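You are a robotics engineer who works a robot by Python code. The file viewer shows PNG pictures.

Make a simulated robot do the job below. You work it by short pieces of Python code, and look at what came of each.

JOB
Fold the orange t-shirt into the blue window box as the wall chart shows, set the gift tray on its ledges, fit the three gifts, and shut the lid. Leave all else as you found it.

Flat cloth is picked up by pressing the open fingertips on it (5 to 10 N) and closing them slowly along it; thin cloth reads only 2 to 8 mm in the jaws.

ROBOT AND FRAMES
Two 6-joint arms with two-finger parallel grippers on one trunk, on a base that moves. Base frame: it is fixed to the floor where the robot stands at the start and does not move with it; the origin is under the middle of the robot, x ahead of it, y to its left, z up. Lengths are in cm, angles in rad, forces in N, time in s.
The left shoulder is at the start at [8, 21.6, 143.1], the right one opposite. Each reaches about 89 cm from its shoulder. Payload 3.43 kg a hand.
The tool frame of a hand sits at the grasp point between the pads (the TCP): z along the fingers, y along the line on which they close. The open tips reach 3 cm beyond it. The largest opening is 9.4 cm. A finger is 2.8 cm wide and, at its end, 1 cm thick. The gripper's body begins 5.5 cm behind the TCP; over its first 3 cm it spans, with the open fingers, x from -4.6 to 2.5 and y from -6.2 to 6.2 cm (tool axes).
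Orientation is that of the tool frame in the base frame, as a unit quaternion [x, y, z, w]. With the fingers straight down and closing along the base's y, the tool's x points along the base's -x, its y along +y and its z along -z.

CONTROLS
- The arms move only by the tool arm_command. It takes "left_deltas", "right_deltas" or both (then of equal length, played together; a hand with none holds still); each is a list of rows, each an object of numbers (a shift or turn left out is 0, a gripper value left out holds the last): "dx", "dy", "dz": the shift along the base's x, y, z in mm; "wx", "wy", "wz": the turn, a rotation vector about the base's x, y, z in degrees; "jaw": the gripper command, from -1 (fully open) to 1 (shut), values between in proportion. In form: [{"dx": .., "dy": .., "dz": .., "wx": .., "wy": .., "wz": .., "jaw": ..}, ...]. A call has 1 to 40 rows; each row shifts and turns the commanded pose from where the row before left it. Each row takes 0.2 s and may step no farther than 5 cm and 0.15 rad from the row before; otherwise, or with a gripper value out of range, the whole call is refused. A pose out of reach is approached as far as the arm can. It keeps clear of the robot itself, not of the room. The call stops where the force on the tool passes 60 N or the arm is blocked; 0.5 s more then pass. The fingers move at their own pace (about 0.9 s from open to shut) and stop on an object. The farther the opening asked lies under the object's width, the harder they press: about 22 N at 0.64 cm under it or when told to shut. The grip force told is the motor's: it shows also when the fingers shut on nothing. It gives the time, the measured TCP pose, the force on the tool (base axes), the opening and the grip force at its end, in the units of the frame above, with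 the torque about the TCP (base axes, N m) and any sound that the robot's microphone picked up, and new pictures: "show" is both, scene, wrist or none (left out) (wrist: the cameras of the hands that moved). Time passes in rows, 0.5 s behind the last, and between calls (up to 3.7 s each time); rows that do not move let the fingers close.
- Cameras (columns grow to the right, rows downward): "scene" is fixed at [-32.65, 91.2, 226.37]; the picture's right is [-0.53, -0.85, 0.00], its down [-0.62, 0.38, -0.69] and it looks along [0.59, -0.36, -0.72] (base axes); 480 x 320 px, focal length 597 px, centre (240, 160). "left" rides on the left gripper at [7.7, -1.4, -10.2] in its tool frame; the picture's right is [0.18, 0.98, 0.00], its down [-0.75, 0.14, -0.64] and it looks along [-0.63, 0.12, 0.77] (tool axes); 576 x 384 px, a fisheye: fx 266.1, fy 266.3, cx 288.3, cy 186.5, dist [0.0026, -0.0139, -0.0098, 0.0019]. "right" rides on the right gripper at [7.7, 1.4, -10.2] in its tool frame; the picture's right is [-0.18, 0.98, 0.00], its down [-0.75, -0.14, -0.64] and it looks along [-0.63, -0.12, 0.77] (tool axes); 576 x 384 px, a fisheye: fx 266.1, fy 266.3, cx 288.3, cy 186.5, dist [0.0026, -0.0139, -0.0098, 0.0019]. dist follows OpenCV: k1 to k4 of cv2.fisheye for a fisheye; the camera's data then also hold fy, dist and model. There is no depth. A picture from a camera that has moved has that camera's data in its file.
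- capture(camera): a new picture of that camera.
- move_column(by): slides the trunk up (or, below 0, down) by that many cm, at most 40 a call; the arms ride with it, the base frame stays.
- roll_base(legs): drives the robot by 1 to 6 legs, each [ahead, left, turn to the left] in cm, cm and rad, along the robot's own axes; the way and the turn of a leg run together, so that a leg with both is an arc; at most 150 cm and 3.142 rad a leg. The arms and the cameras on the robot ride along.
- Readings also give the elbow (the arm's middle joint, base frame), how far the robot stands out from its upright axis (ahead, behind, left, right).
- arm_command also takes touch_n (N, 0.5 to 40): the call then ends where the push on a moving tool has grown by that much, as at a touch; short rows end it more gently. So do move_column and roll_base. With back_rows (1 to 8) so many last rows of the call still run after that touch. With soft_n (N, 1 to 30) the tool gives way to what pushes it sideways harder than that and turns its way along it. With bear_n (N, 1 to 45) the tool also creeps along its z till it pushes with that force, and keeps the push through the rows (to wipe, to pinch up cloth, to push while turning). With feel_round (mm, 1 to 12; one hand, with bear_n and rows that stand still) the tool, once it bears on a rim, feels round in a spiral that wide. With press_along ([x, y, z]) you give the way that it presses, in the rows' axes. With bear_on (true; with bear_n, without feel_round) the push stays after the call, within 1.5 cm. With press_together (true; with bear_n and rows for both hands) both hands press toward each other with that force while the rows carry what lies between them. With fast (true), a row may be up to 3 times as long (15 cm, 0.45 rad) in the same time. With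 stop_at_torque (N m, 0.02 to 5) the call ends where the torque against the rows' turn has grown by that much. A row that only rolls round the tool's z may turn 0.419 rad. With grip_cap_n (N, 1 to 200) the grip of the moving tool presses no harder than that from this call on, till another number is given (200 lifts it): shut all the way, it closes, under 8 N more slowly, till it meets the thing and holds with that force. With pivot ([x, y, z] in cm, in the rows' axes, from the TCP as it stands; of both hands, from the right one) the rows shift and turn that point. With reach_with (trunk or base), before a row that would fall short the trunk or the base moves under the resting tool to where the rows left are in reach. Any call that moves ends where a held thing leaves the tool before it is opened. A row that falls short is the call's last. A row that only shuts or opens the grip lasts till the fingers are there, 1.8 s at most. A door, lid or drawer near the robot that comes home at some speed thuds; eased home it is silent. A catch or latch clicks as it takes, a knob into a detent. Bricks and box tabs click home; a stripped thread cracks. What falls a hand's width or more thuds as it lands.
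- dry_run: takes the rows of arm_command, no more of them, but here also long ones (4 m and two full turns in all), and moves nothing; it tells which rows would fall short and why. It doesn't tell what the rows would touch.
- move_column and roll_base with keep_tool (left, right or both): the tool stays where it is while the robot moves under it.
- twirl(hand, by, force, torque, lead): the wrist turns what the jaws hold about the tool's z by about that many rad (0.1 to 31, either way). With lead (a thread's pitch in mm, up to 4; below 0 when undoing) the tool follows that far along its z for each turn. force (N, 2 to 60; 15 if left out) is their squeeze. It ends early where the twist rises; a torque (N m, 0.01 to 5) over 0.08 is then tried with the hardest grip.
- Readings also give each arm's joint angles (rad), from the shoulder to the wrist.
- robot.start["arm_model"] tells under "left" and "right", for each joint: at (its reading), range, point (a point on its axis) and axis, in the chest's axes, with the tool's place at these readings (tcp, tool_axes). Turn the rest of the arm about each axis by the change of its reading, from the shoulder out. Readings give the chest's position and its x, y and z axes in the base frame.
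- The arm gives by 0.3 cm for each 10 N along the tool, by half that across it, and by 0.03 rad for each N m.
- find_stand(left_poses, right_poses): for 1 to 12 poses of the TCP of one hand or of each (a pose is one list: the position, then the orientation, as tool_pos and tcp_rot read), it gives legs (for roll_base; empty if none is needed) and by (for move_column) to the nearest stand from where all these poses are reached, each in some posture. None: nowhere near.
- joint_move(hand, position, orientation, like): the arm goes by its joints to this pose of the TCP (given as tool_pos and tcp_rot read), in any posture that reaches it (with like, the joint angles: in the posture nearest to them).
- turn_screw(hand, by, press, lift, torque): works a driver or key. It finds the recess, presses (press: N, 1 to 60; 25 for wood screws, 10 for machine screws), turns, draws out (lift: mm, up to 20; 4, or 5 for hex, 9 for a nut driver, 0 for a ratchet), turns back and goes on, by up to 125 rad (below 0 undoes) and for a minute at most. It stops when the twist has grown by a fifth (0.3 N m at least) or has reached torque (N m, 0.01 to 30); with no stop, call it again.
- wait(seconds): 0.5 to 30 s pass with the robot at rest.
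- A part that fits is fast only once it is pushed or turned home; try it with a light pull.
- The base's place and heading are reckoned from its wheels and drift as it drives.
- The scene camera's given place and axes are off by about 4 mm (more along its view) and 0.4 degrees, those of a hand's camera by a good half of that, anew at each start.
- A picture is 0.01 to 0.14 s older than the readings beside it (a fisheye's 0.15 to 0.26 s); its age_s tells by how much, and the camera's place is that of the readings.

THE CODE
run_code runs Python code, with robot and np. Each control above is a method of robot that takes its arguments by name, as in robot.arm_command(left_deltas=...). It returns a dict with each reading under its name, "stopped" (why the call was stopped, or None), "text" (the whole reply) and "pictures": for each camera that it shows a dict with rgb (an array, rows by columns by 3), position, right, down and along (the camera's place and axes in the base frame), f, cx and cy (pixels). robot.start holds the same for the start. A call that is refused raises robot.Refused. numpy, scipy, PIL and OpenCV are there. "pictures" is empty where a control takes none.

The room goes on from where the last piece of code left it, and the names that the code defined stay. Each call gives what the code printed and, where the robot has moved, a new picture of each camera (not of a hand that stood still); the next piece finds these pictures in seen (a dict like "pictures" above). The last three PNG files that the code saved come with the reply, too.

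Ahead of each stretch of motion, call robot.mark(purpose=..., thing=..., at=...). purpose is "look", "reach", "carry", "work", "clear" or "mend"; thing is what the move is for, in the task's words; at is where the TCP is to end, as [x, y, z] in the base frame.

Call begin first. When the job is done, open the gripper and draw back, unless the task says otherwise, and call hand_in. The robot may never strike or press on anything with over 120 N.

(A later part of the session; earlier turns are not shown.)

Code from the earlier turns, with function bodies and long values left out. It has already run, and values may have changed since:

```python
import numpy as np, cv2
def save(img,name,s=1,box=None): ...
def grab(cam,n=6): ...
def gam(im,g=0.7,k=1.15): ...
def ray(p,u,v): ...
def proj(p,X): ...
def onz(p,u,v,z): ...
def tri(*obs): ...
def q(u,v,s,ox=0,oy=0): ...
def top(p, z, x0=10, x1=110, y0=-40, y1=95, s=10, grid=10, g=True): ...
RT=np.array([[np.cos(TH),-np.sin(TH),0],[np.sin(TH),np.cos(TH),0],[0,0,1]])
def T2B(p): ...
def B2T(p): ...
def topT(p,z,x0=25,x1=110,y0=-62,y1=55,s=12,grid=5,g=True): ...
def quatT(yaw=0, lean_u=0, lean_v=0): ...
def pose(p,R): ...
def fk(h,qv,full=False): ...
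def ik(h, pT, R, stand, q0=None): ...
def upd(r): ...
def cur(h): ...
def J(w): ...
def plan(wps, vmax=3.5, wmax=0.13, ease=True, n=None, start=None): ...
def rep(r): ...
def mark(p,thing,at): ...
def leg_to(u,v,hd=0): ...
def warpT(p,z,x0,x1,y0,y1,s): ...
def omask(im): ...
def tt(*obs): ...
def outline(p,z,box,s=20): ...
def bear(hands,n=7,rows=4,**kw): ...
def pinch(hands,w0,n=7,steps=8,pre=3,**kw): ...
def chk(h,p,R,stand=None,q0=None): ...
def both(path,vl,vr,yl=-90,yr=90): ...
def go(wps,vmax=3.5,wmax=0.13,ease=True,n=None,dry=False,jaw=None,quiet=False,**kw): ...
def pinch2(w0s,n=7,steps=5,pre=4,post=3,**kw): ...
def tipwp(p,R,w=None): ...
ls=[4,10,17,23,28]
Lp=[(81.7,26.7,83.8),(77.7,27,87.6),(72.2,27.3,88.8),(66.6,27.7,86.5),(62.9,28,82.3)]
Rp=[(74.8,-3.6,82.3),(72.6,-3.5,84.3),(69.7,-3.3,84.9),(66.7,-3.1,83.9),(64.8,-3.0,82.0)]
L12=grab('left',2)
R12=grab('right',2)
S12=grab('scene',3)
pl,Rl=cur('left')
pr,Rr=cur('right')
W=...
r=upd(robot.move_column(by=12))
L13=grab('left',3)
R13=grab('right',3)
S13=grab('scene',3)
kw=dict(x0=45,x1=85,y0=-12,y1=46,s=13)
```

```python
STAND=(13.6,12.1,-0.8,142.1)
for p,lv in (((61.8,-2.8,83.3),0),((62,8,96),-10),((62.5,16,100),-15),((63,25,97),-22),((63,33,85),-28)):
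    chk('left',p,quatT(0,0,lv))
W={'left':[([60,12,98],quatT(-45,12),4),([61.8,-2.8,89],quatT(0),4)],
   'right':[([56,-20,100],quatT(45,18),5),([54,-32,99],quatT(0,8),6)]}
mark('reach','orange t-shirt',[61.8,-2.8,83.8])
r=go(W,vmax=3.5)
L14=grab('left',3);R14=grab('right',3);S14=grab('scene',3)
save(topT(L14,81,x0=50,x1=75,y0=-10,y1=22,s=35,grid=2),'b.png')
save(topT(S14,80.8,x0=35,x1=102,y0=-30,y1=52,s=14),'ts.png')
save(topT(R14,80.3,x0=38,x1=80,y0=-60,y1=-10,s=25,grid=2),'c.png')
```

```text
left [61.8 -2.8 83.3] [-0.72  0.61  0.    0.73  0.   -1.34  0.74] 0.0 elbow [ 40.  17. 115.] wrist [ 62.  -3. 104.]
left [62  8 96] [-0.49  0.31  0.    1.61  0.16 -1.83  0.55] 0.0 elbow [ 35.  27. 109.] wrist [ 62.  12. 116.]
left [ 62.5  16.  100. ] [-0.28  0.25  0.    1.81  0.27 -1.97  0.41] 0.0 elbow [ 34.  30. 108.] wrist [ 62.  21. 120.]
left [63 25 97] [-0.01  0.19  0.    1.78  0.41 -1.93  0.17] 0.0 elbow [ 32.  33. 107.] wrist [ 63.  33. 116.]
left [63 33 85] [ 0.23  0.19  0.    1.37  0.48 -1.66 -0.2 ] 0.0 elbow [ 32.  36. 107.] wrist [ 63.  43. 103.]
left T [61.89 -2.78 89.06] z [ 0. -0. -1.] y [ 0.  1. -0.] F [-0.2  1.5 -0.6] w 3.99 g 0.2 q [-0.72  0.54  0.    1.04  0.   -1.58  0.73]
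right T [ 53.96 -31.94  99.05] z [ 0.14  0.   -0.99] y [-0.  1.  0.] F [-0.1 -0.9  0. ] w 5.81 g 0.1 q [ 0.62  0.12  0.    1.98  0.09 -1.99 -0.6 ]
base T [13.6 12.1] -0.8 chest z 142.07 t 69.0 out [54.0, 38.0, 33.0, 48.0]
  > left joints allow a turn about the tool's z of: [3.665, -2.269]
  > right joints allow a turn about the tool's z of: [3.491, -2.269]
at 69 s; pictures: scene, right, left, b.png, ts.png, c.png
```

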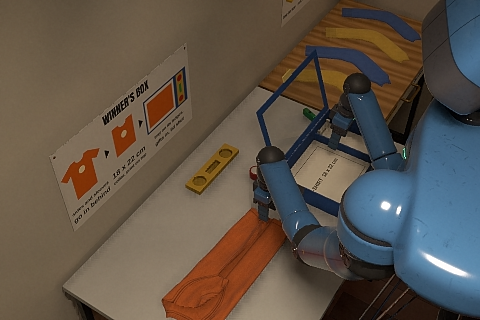

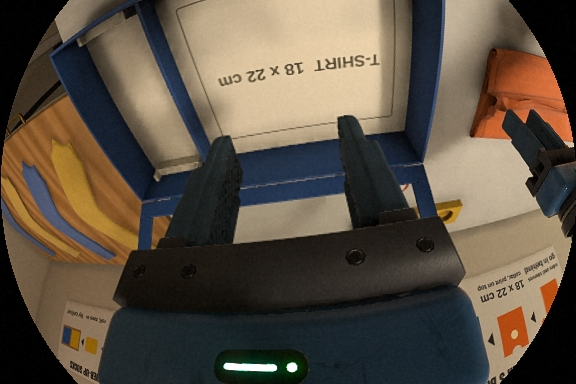

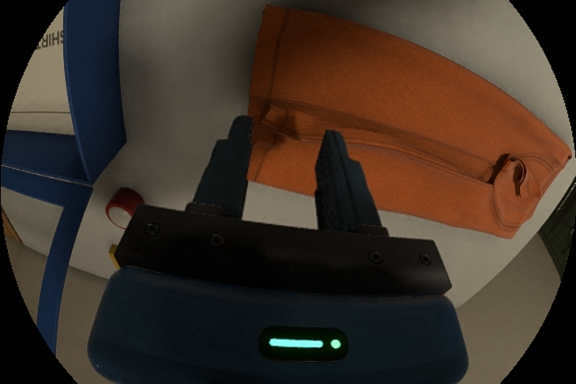

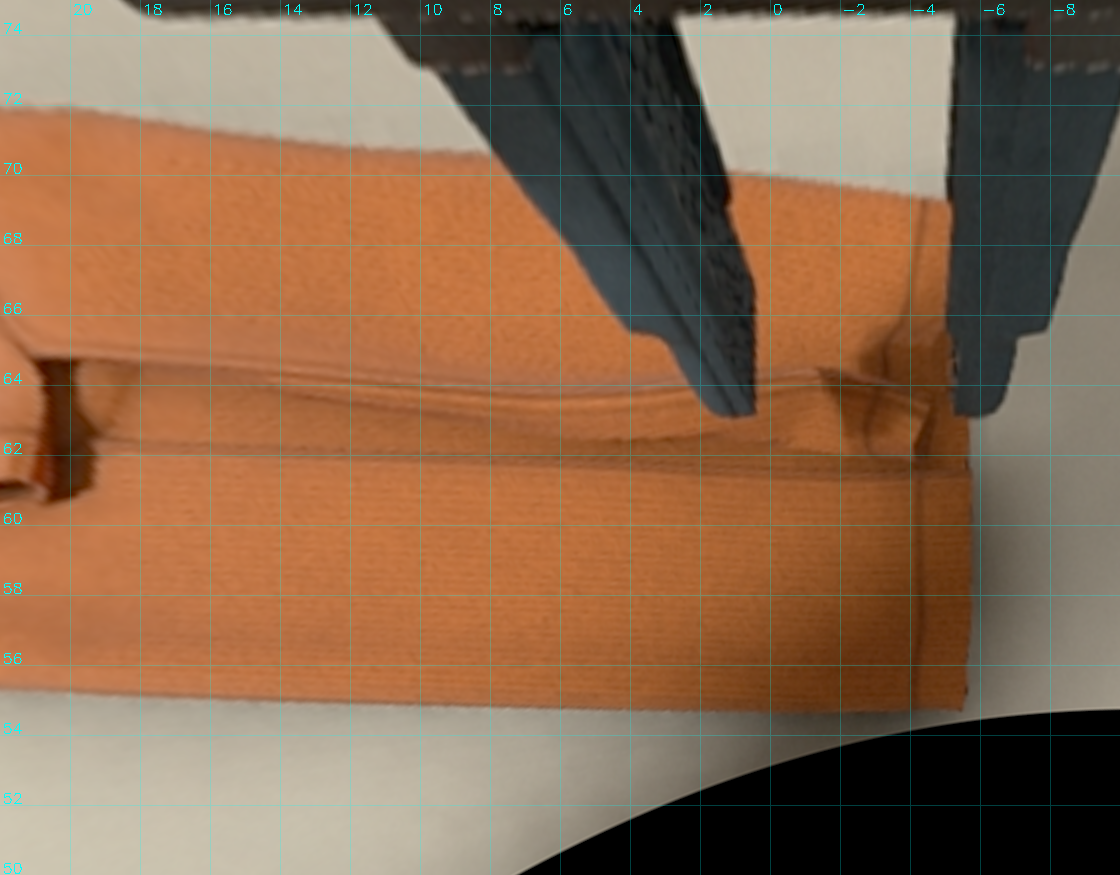

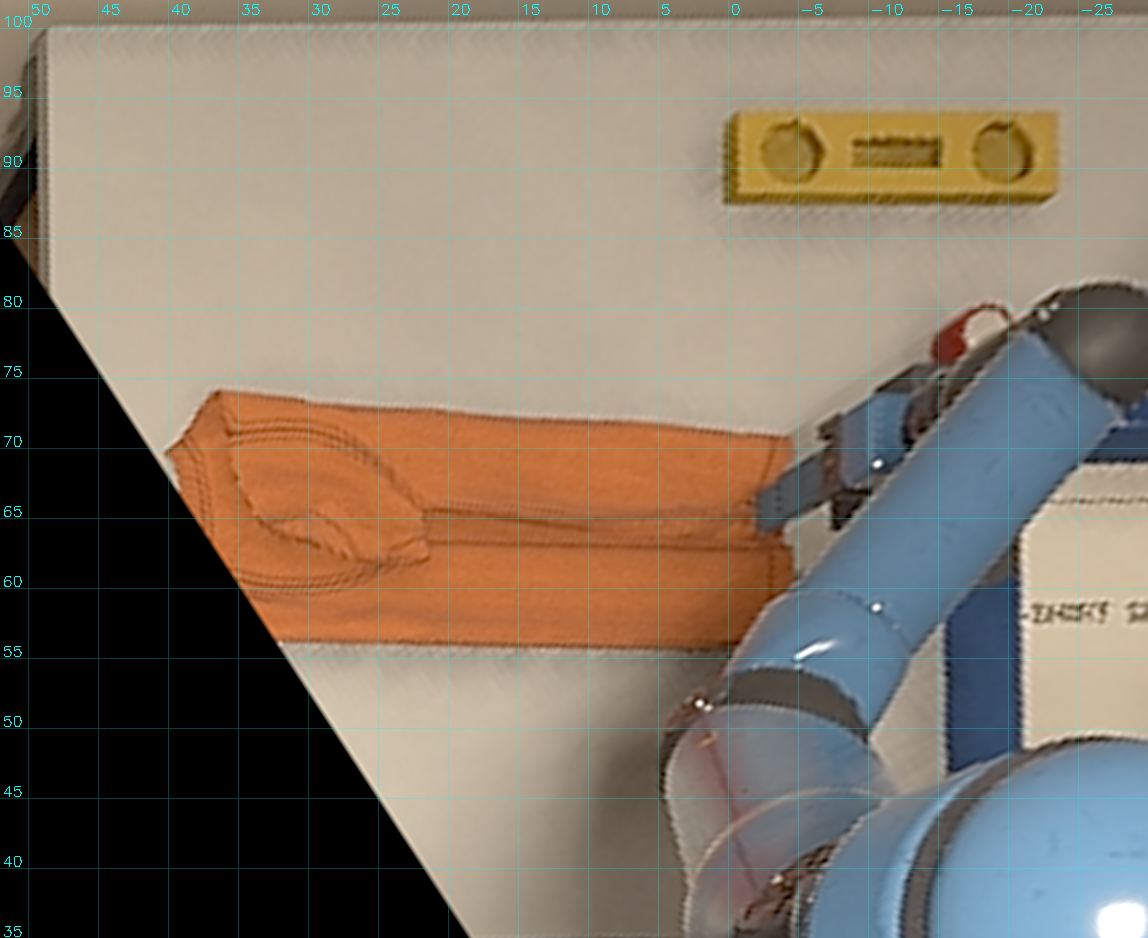

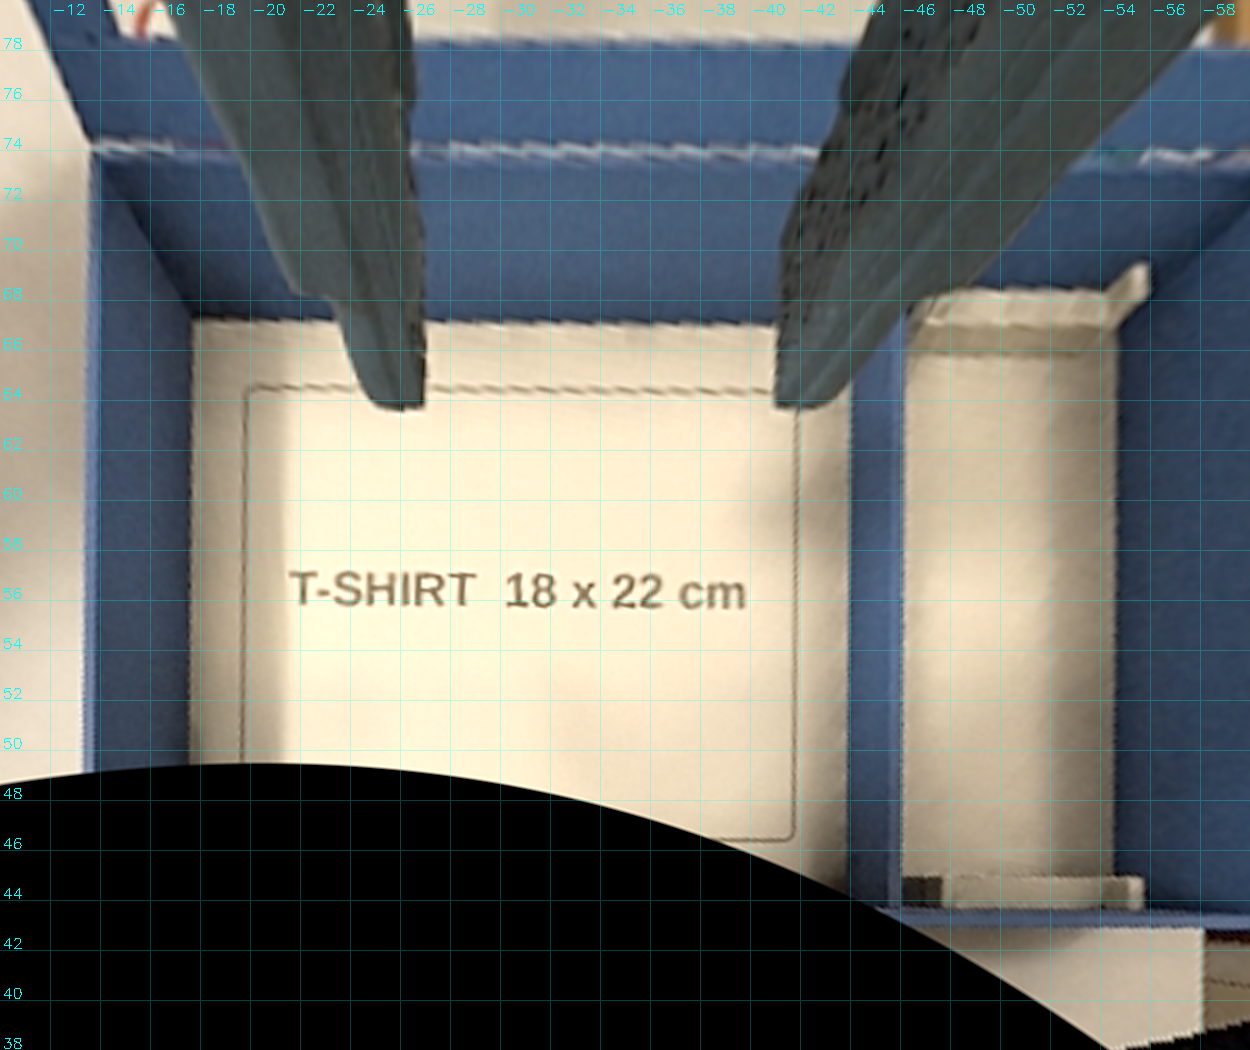

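```python
r=go({'left':[([62.2,-2.6,84.2],quatT(0),4.2)]},vmax=2,quiet=True)
mark('work','orange t-shirt',[62.2,-2.6,83.5])
r=pinch2({'left':4.2},n=8,post=1)
L15=grab('left',3);R15=grab('right',3);S15=grab('scene',3)
save(gam(L15['rgb']),'a.png',2.4)
save(gam(R15['rgb'][20:230,440:576]),'b.png',4)
save(topT(S15,80.8,x0=35,x1=102,y0=-30,y1=52,s=14),'ts.png')
```

```text
left T [62.28 -2.73 83.42] z [ 0.  0. -1.] y [-0.  1.  0.] F [-1.   2.3  8.7] w 0.68 g 13.0 q [-0.71  0.62  0.    0.72 -0.   -1.34  0.74]
right T [ 53.87 -31.93  99.09] z [ 0.14  0.   -0.99] y [-0.  1.  0.] F [-0.5 -1.3  0.3] w 5.81 g 0.1 q [ 0.62  0.12  0.    1.98  0.09 -1.99 -0.6 ]
base T [13.6 12.1] -0.8 chest z 142.08 t 75.2 out [54.0, 38.0, 33.0, 48.0]
  > left joints allow a turn about the tool's z of: [3.665, -2.269]
at 75 s; pictures: scene, left, a.png, b.png, ts.png
```

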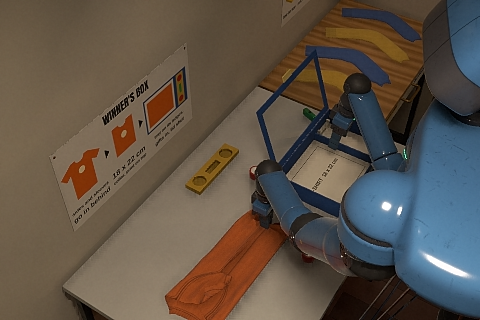

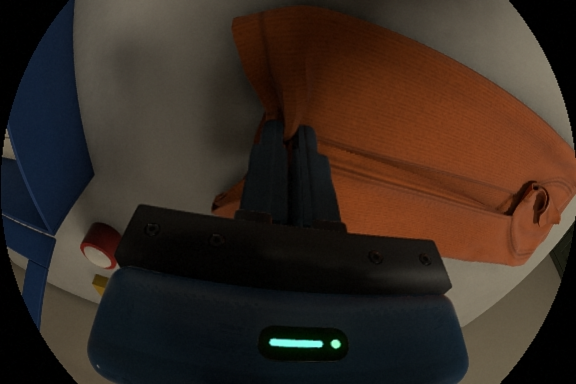

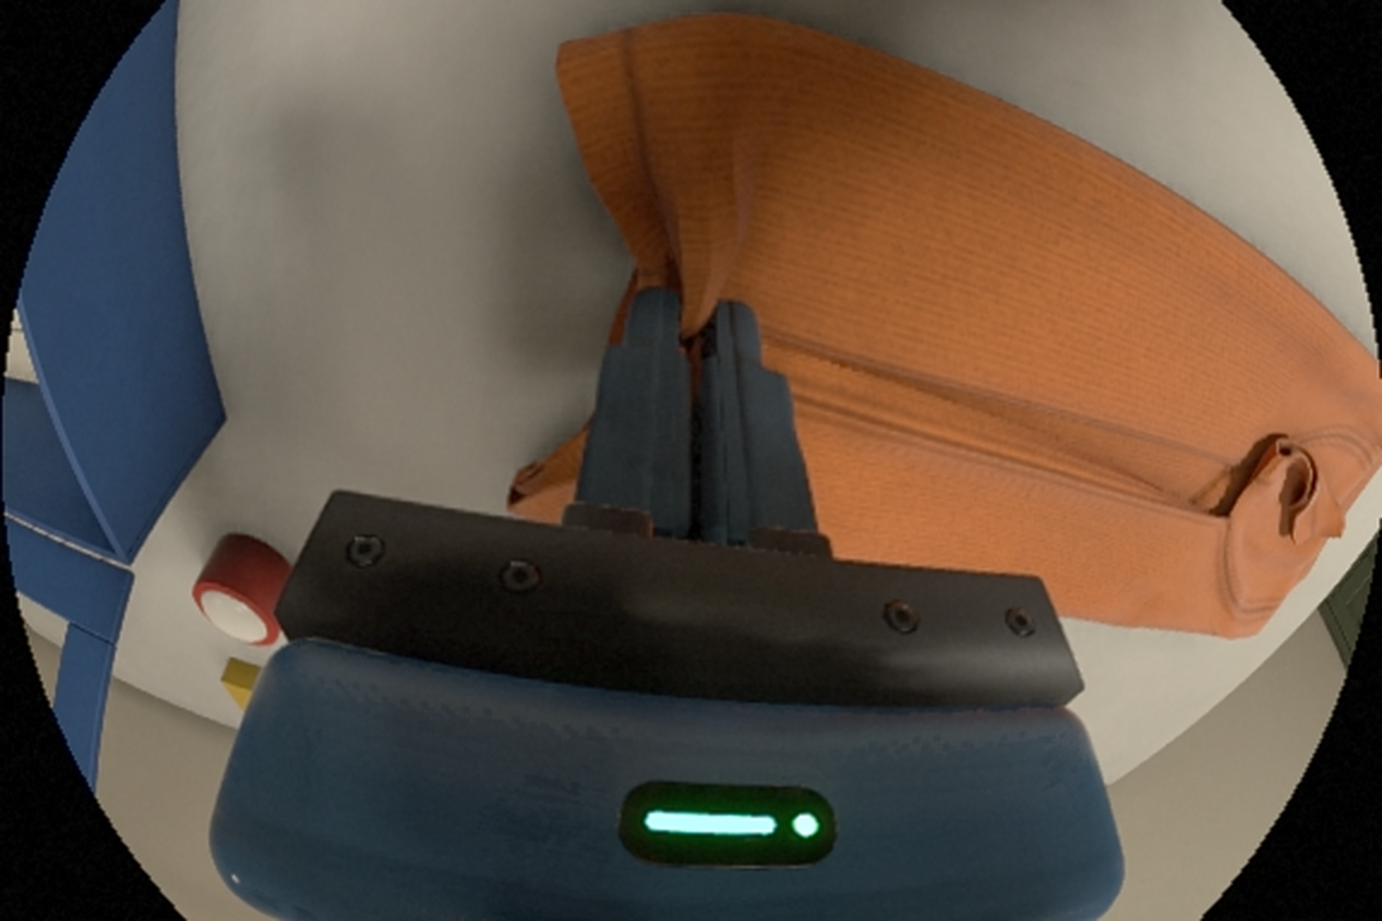

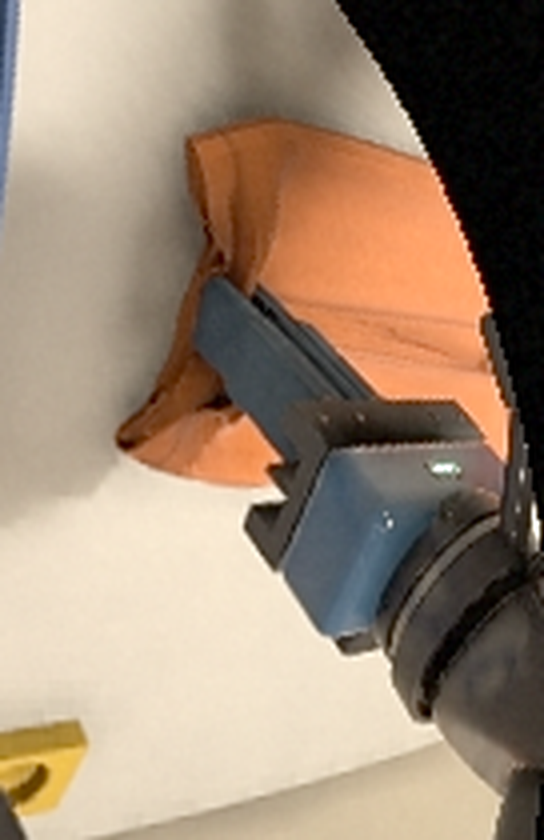

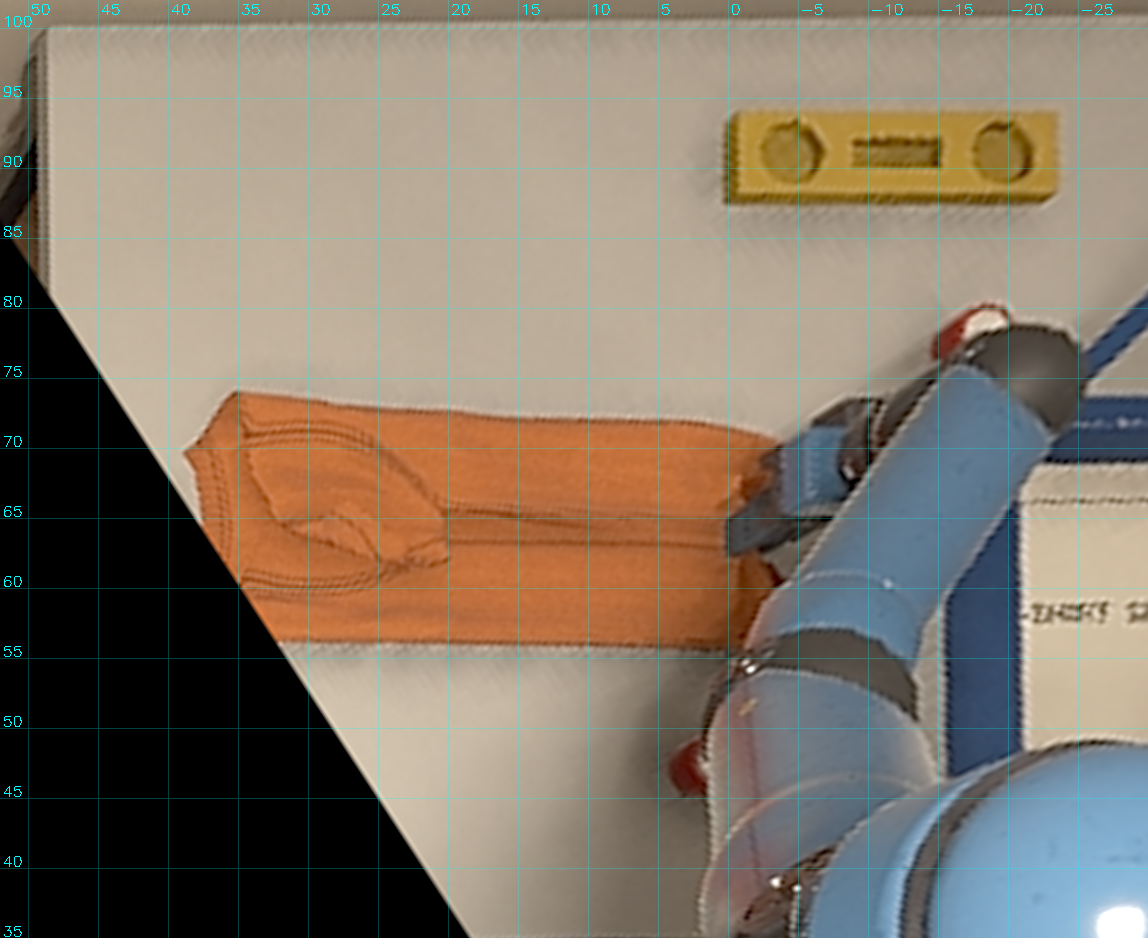

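```python
pts=[(62.3,-1.3,85),(62.6,3.8,91.5),(63,10,94.7)]
W={'left':[tipwp(p,quatT(0,0,l)) for p,l in zip(pts,(-2,-7,-12))]}
mark('work','orange t-shirt',[64.6,33.3,85.7])
r=go(W,vmax=2,jaw=1.0)
L16=grab('left',2);R16=grab('right',3);S16=grab('scene',3)
save(gam(L16['rgb']),'a.png',2.2)
save(gam(R16['rgb'][60:300,440:576]),'b.png',4)
save(gam(S16['rgb']),'s.png',6,(150,140,330,320))
```

```text
left T [62.97 10.72 97.19] z [-0.01 -0.21 -0.98] y [-0.    0.98 -0.21] F [ 0.5  0.3 -1.4] w 0.65 g 12.1 q [-0.4   0.3   0.    1.66  0.21 -1.88  0.49]
right T [ 53.97 -31.98  99.03] z [ 0.14  0.   -0.99] y [-0.  1.  0.] F [-0.7 -2.3  1. ] w 5.81 g 0.0 q [ 0.62  0.12  0.    1.98  0.09 -1.99 -0.6 ]
base T [13.6 12.1] -0.8 chest z 142.07 t 78.2 out [54.0, 38.0, 33.0, 48.0]
  > left joints allow a turn about the tool's z of: [3.491, -2.443]
at 79 s; pictures: scene, left, a.png, b.png, s.png
```

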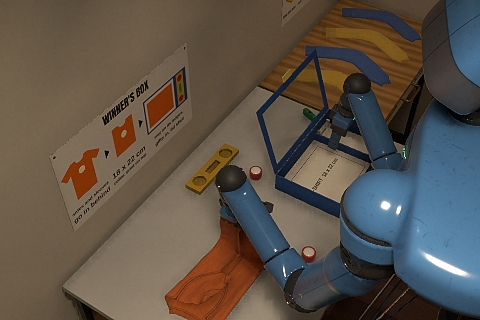

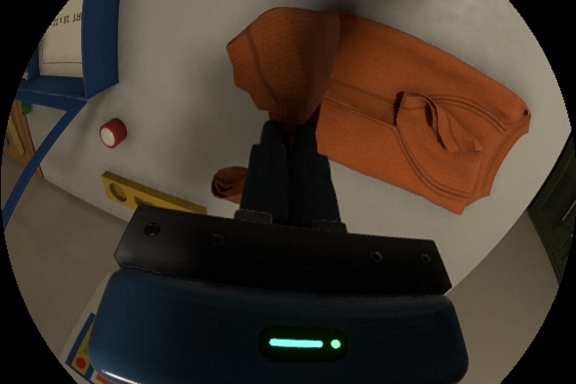

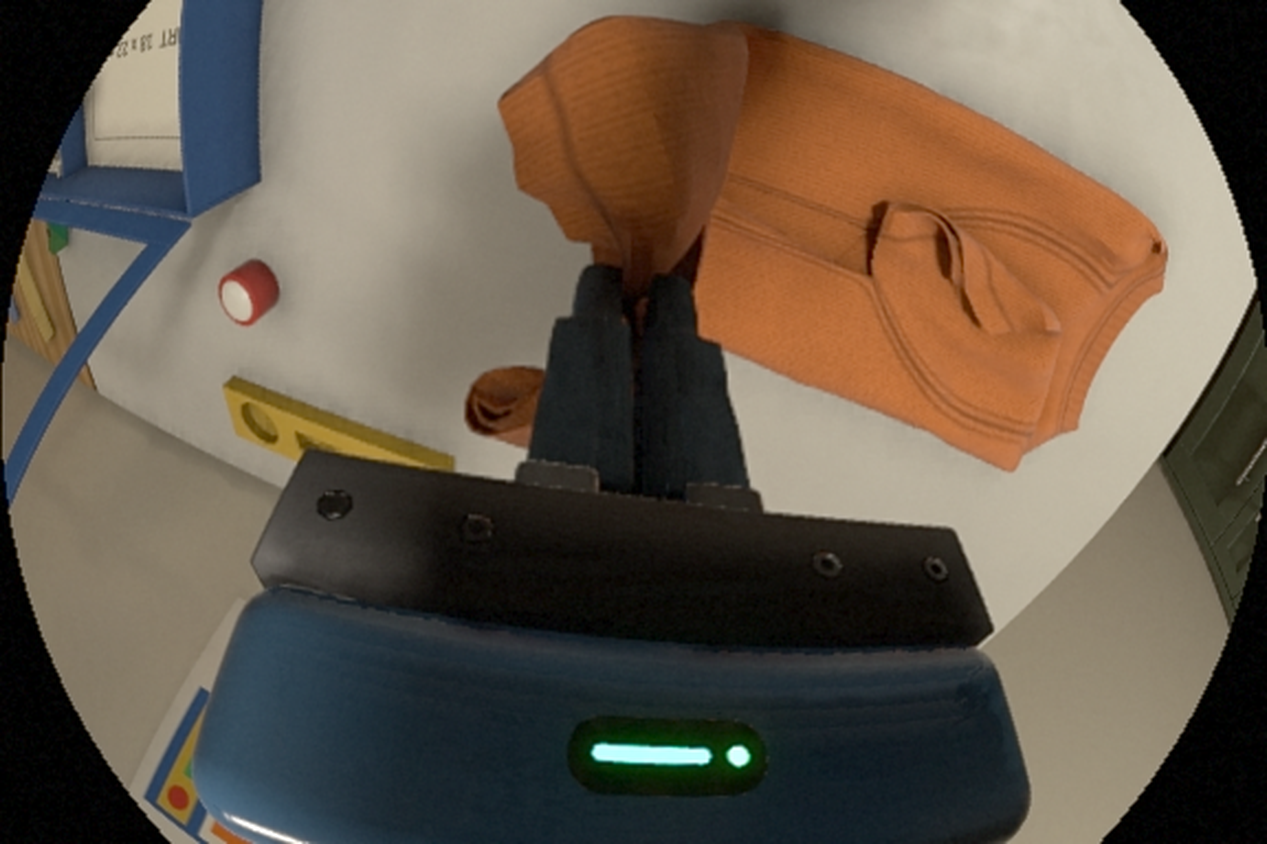

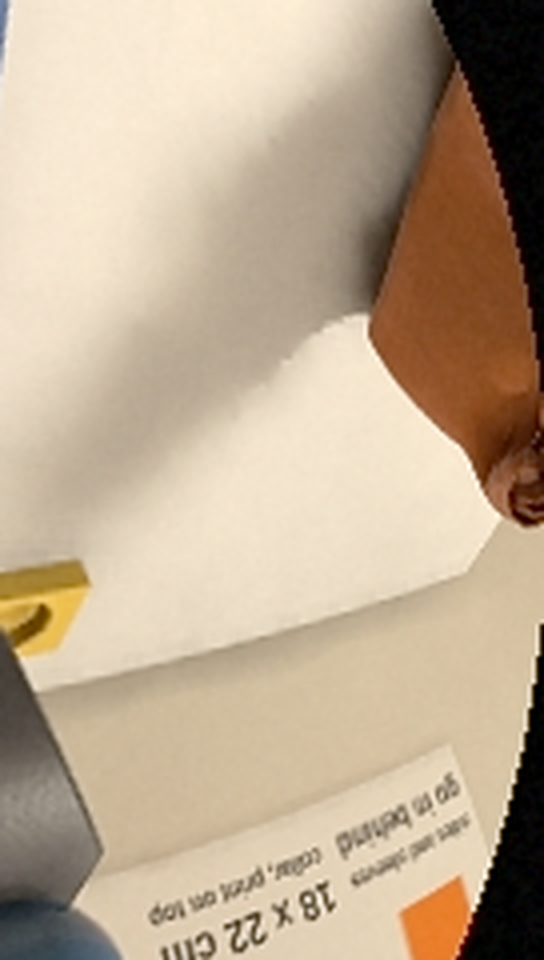

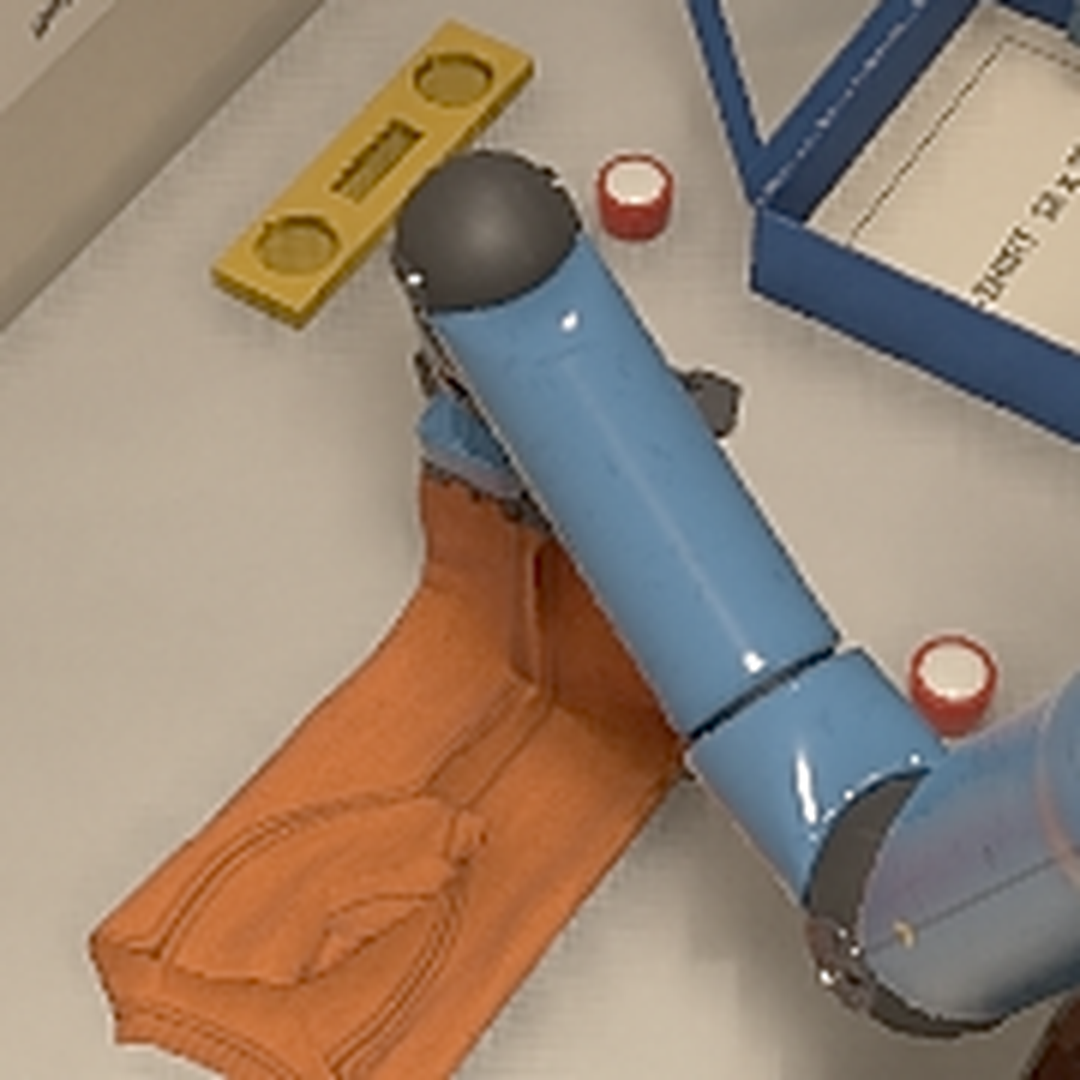

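```python
pts=[(63.6,18,95.0),(64.1,25,91.8),(64.4,29.5,86.8),(64.5,31.3,83.4)]
W={'left':[tipwp(p,quatT(0,0,l)) for p,l in zip(pts,(-18,-24,-30,-32))]}
r=go(W,vmax=2,jaw=1.0)
L17=grab('left',2);S17=grab('scene',3)
save(gam(L17['rgb']),'a.png',2.2)
save(topT(L17,81,x0=50,x1=80,y0=8,y1=42,s=30,grid=2),'b.png')
save(topT(S17,81,x0=45,x1=85,y0=0,y1=50,s=22),'ts.png')
```

```text
left T [64.38 32.84 85.99] z [ 0.01 -0.53 -0.85] y [ 0.    0.85 -0.53] F [ 1.6 -1.  -2.8] w 0.65 g 12.4 q [ 0.26  0.23  0.    1.33  0.55 -1.68 -0.22]
right T [ 53.97 -31.96  99.03] z [ 0.14  0.   -0.99] y [-0.  1.  0.] F [-0.7 -2.3  1.2] w 5.81 g 0.1 q [ 0.62  0.12  0.    1.98  0.09 -1.99 -0.6 ]
base T [13.6 12.1] -0.8 chest z 142.07 t 82.2 out [55.0, 38.0, 38.0, 48.0]
  > left joints allow a turn about the tool's z of: [2.793, -3.142]
at 82 s; pictures: scene, left, a.png, b.png, ts.png
```

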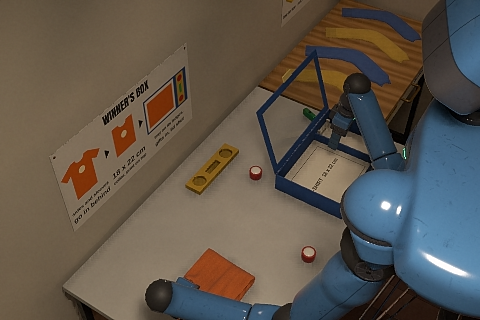

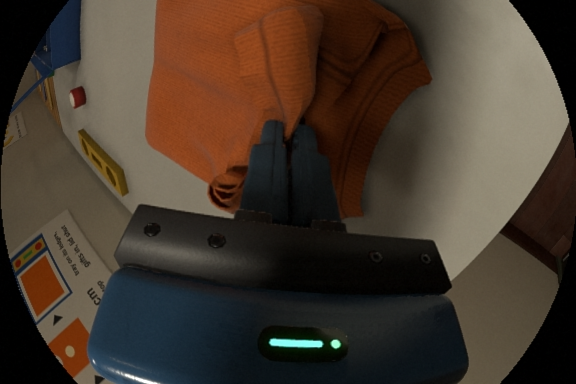

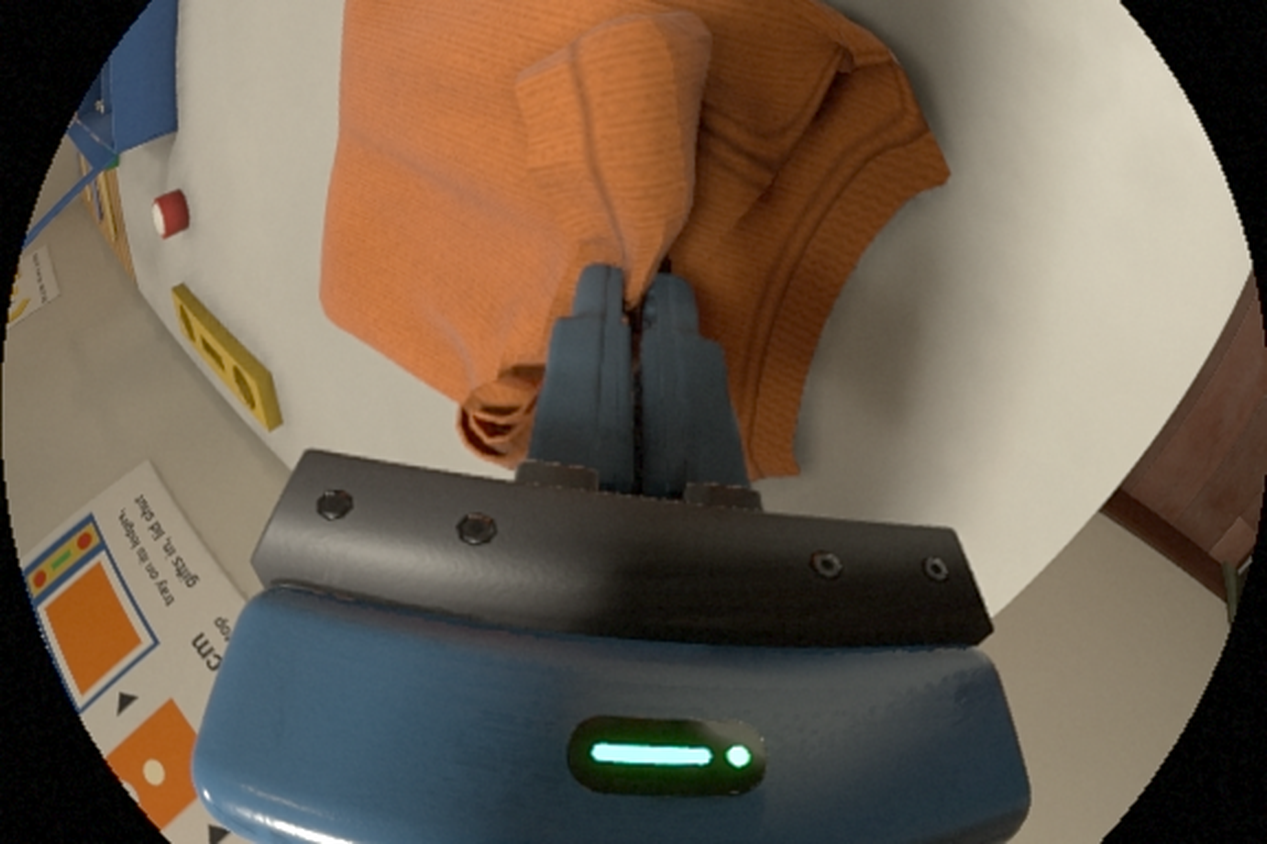

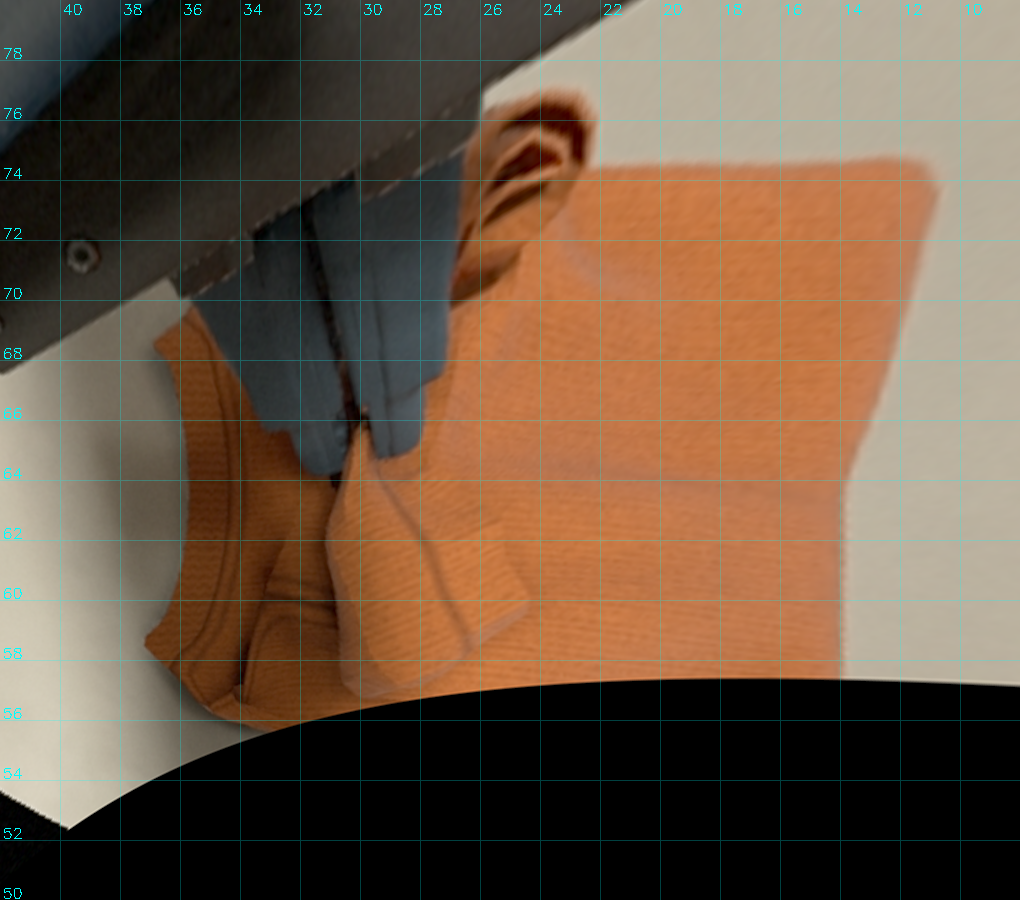

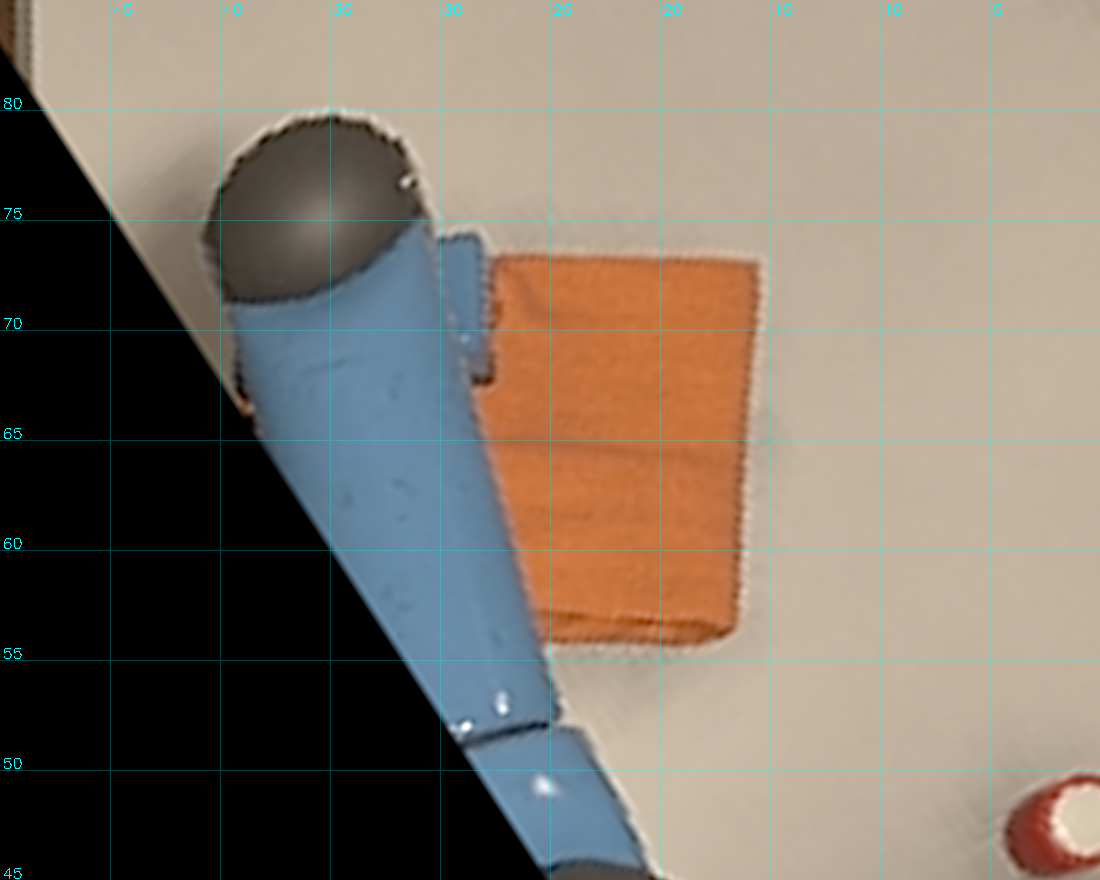

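```python
mark('clear','orange t-shirt',[62,41,92])
r=upd(robot.arm_command(left_deltas=[{'jaw':J(2.2)},{'jaw':J(3.6)},{'dx':0.0}]))
pl,Rl=cur('left')
L18=grab('left',2)
save(gam(L18['rgb']),'a.png',2.2)
```

```text
at 85 s; pictures: scene, left, a.png
```

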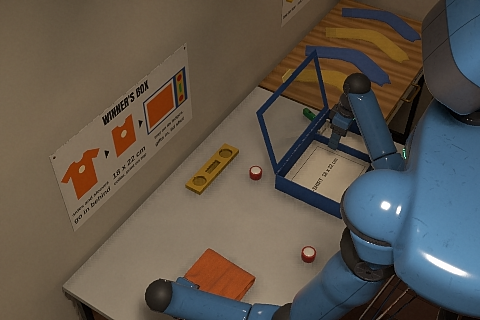

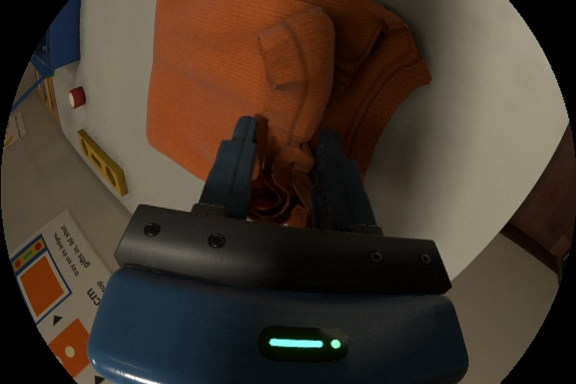

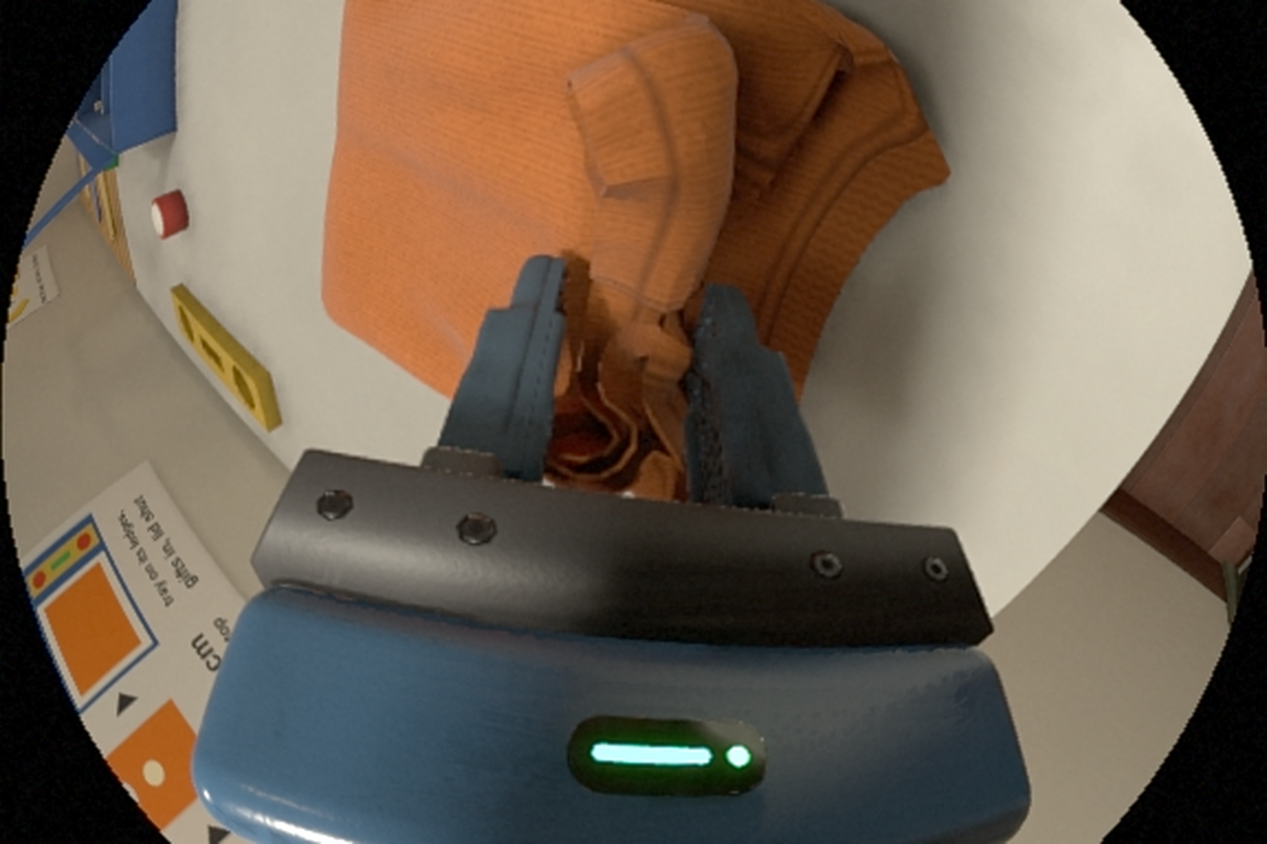

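```python
pts=[(64.3,32.2,82.9),(64.3,36,82.6),(64.3,39,82.9),(63.5,42,88),(62,41,93)]
W={'left':[tipwp(p,quatT(0,0,l)) for p,l in zip(pts,(-25,-20,-20,-20,-15))]}
r=go(W,vmax=1.6)
L19=grab('left',3);S19=grab('scene',3)
save(gam(L19['rgb']),'a.png',2.2)
save(topT(L19,81.5,x0=50,x1=80,y0=8,y1=42,s=30,grid=2),'b.png')
save(topT(S19,81.5,x0=45,x1=85,y0=0,y1=50,s=22),'ts.png')
```

```text
left T [62.11 41.76 95.66] z [ 0.   -0.26 -0.97] y [-0.    0.97 -0.26] F [ 0.3  0.2 -1.2] w 3.57 g 0.0 q [ 0.35  0.22  0.    1.73  0.27 -2.01 -0.22]
right T [ 53.98 -31.97  99.03] z [ 0.14  0.   -0.99] y [-0.  1.  0.] F [-0.9 -2.4  1.2] w 5.81 g 0.0 q [ 0.62  0.12  0.    1.98  0.09 -1.99 -0.6 ]
base T [13.6 12.1] -0.8 chest z 142.07 t 93.1 out [53.0, 38.0, 41.0, 48.0]
  > left joints allow a turn about the tool's z of: [0.0, 0.0]
at 93 s; pictures: scene, left, a.png, b.png, ts.png
```

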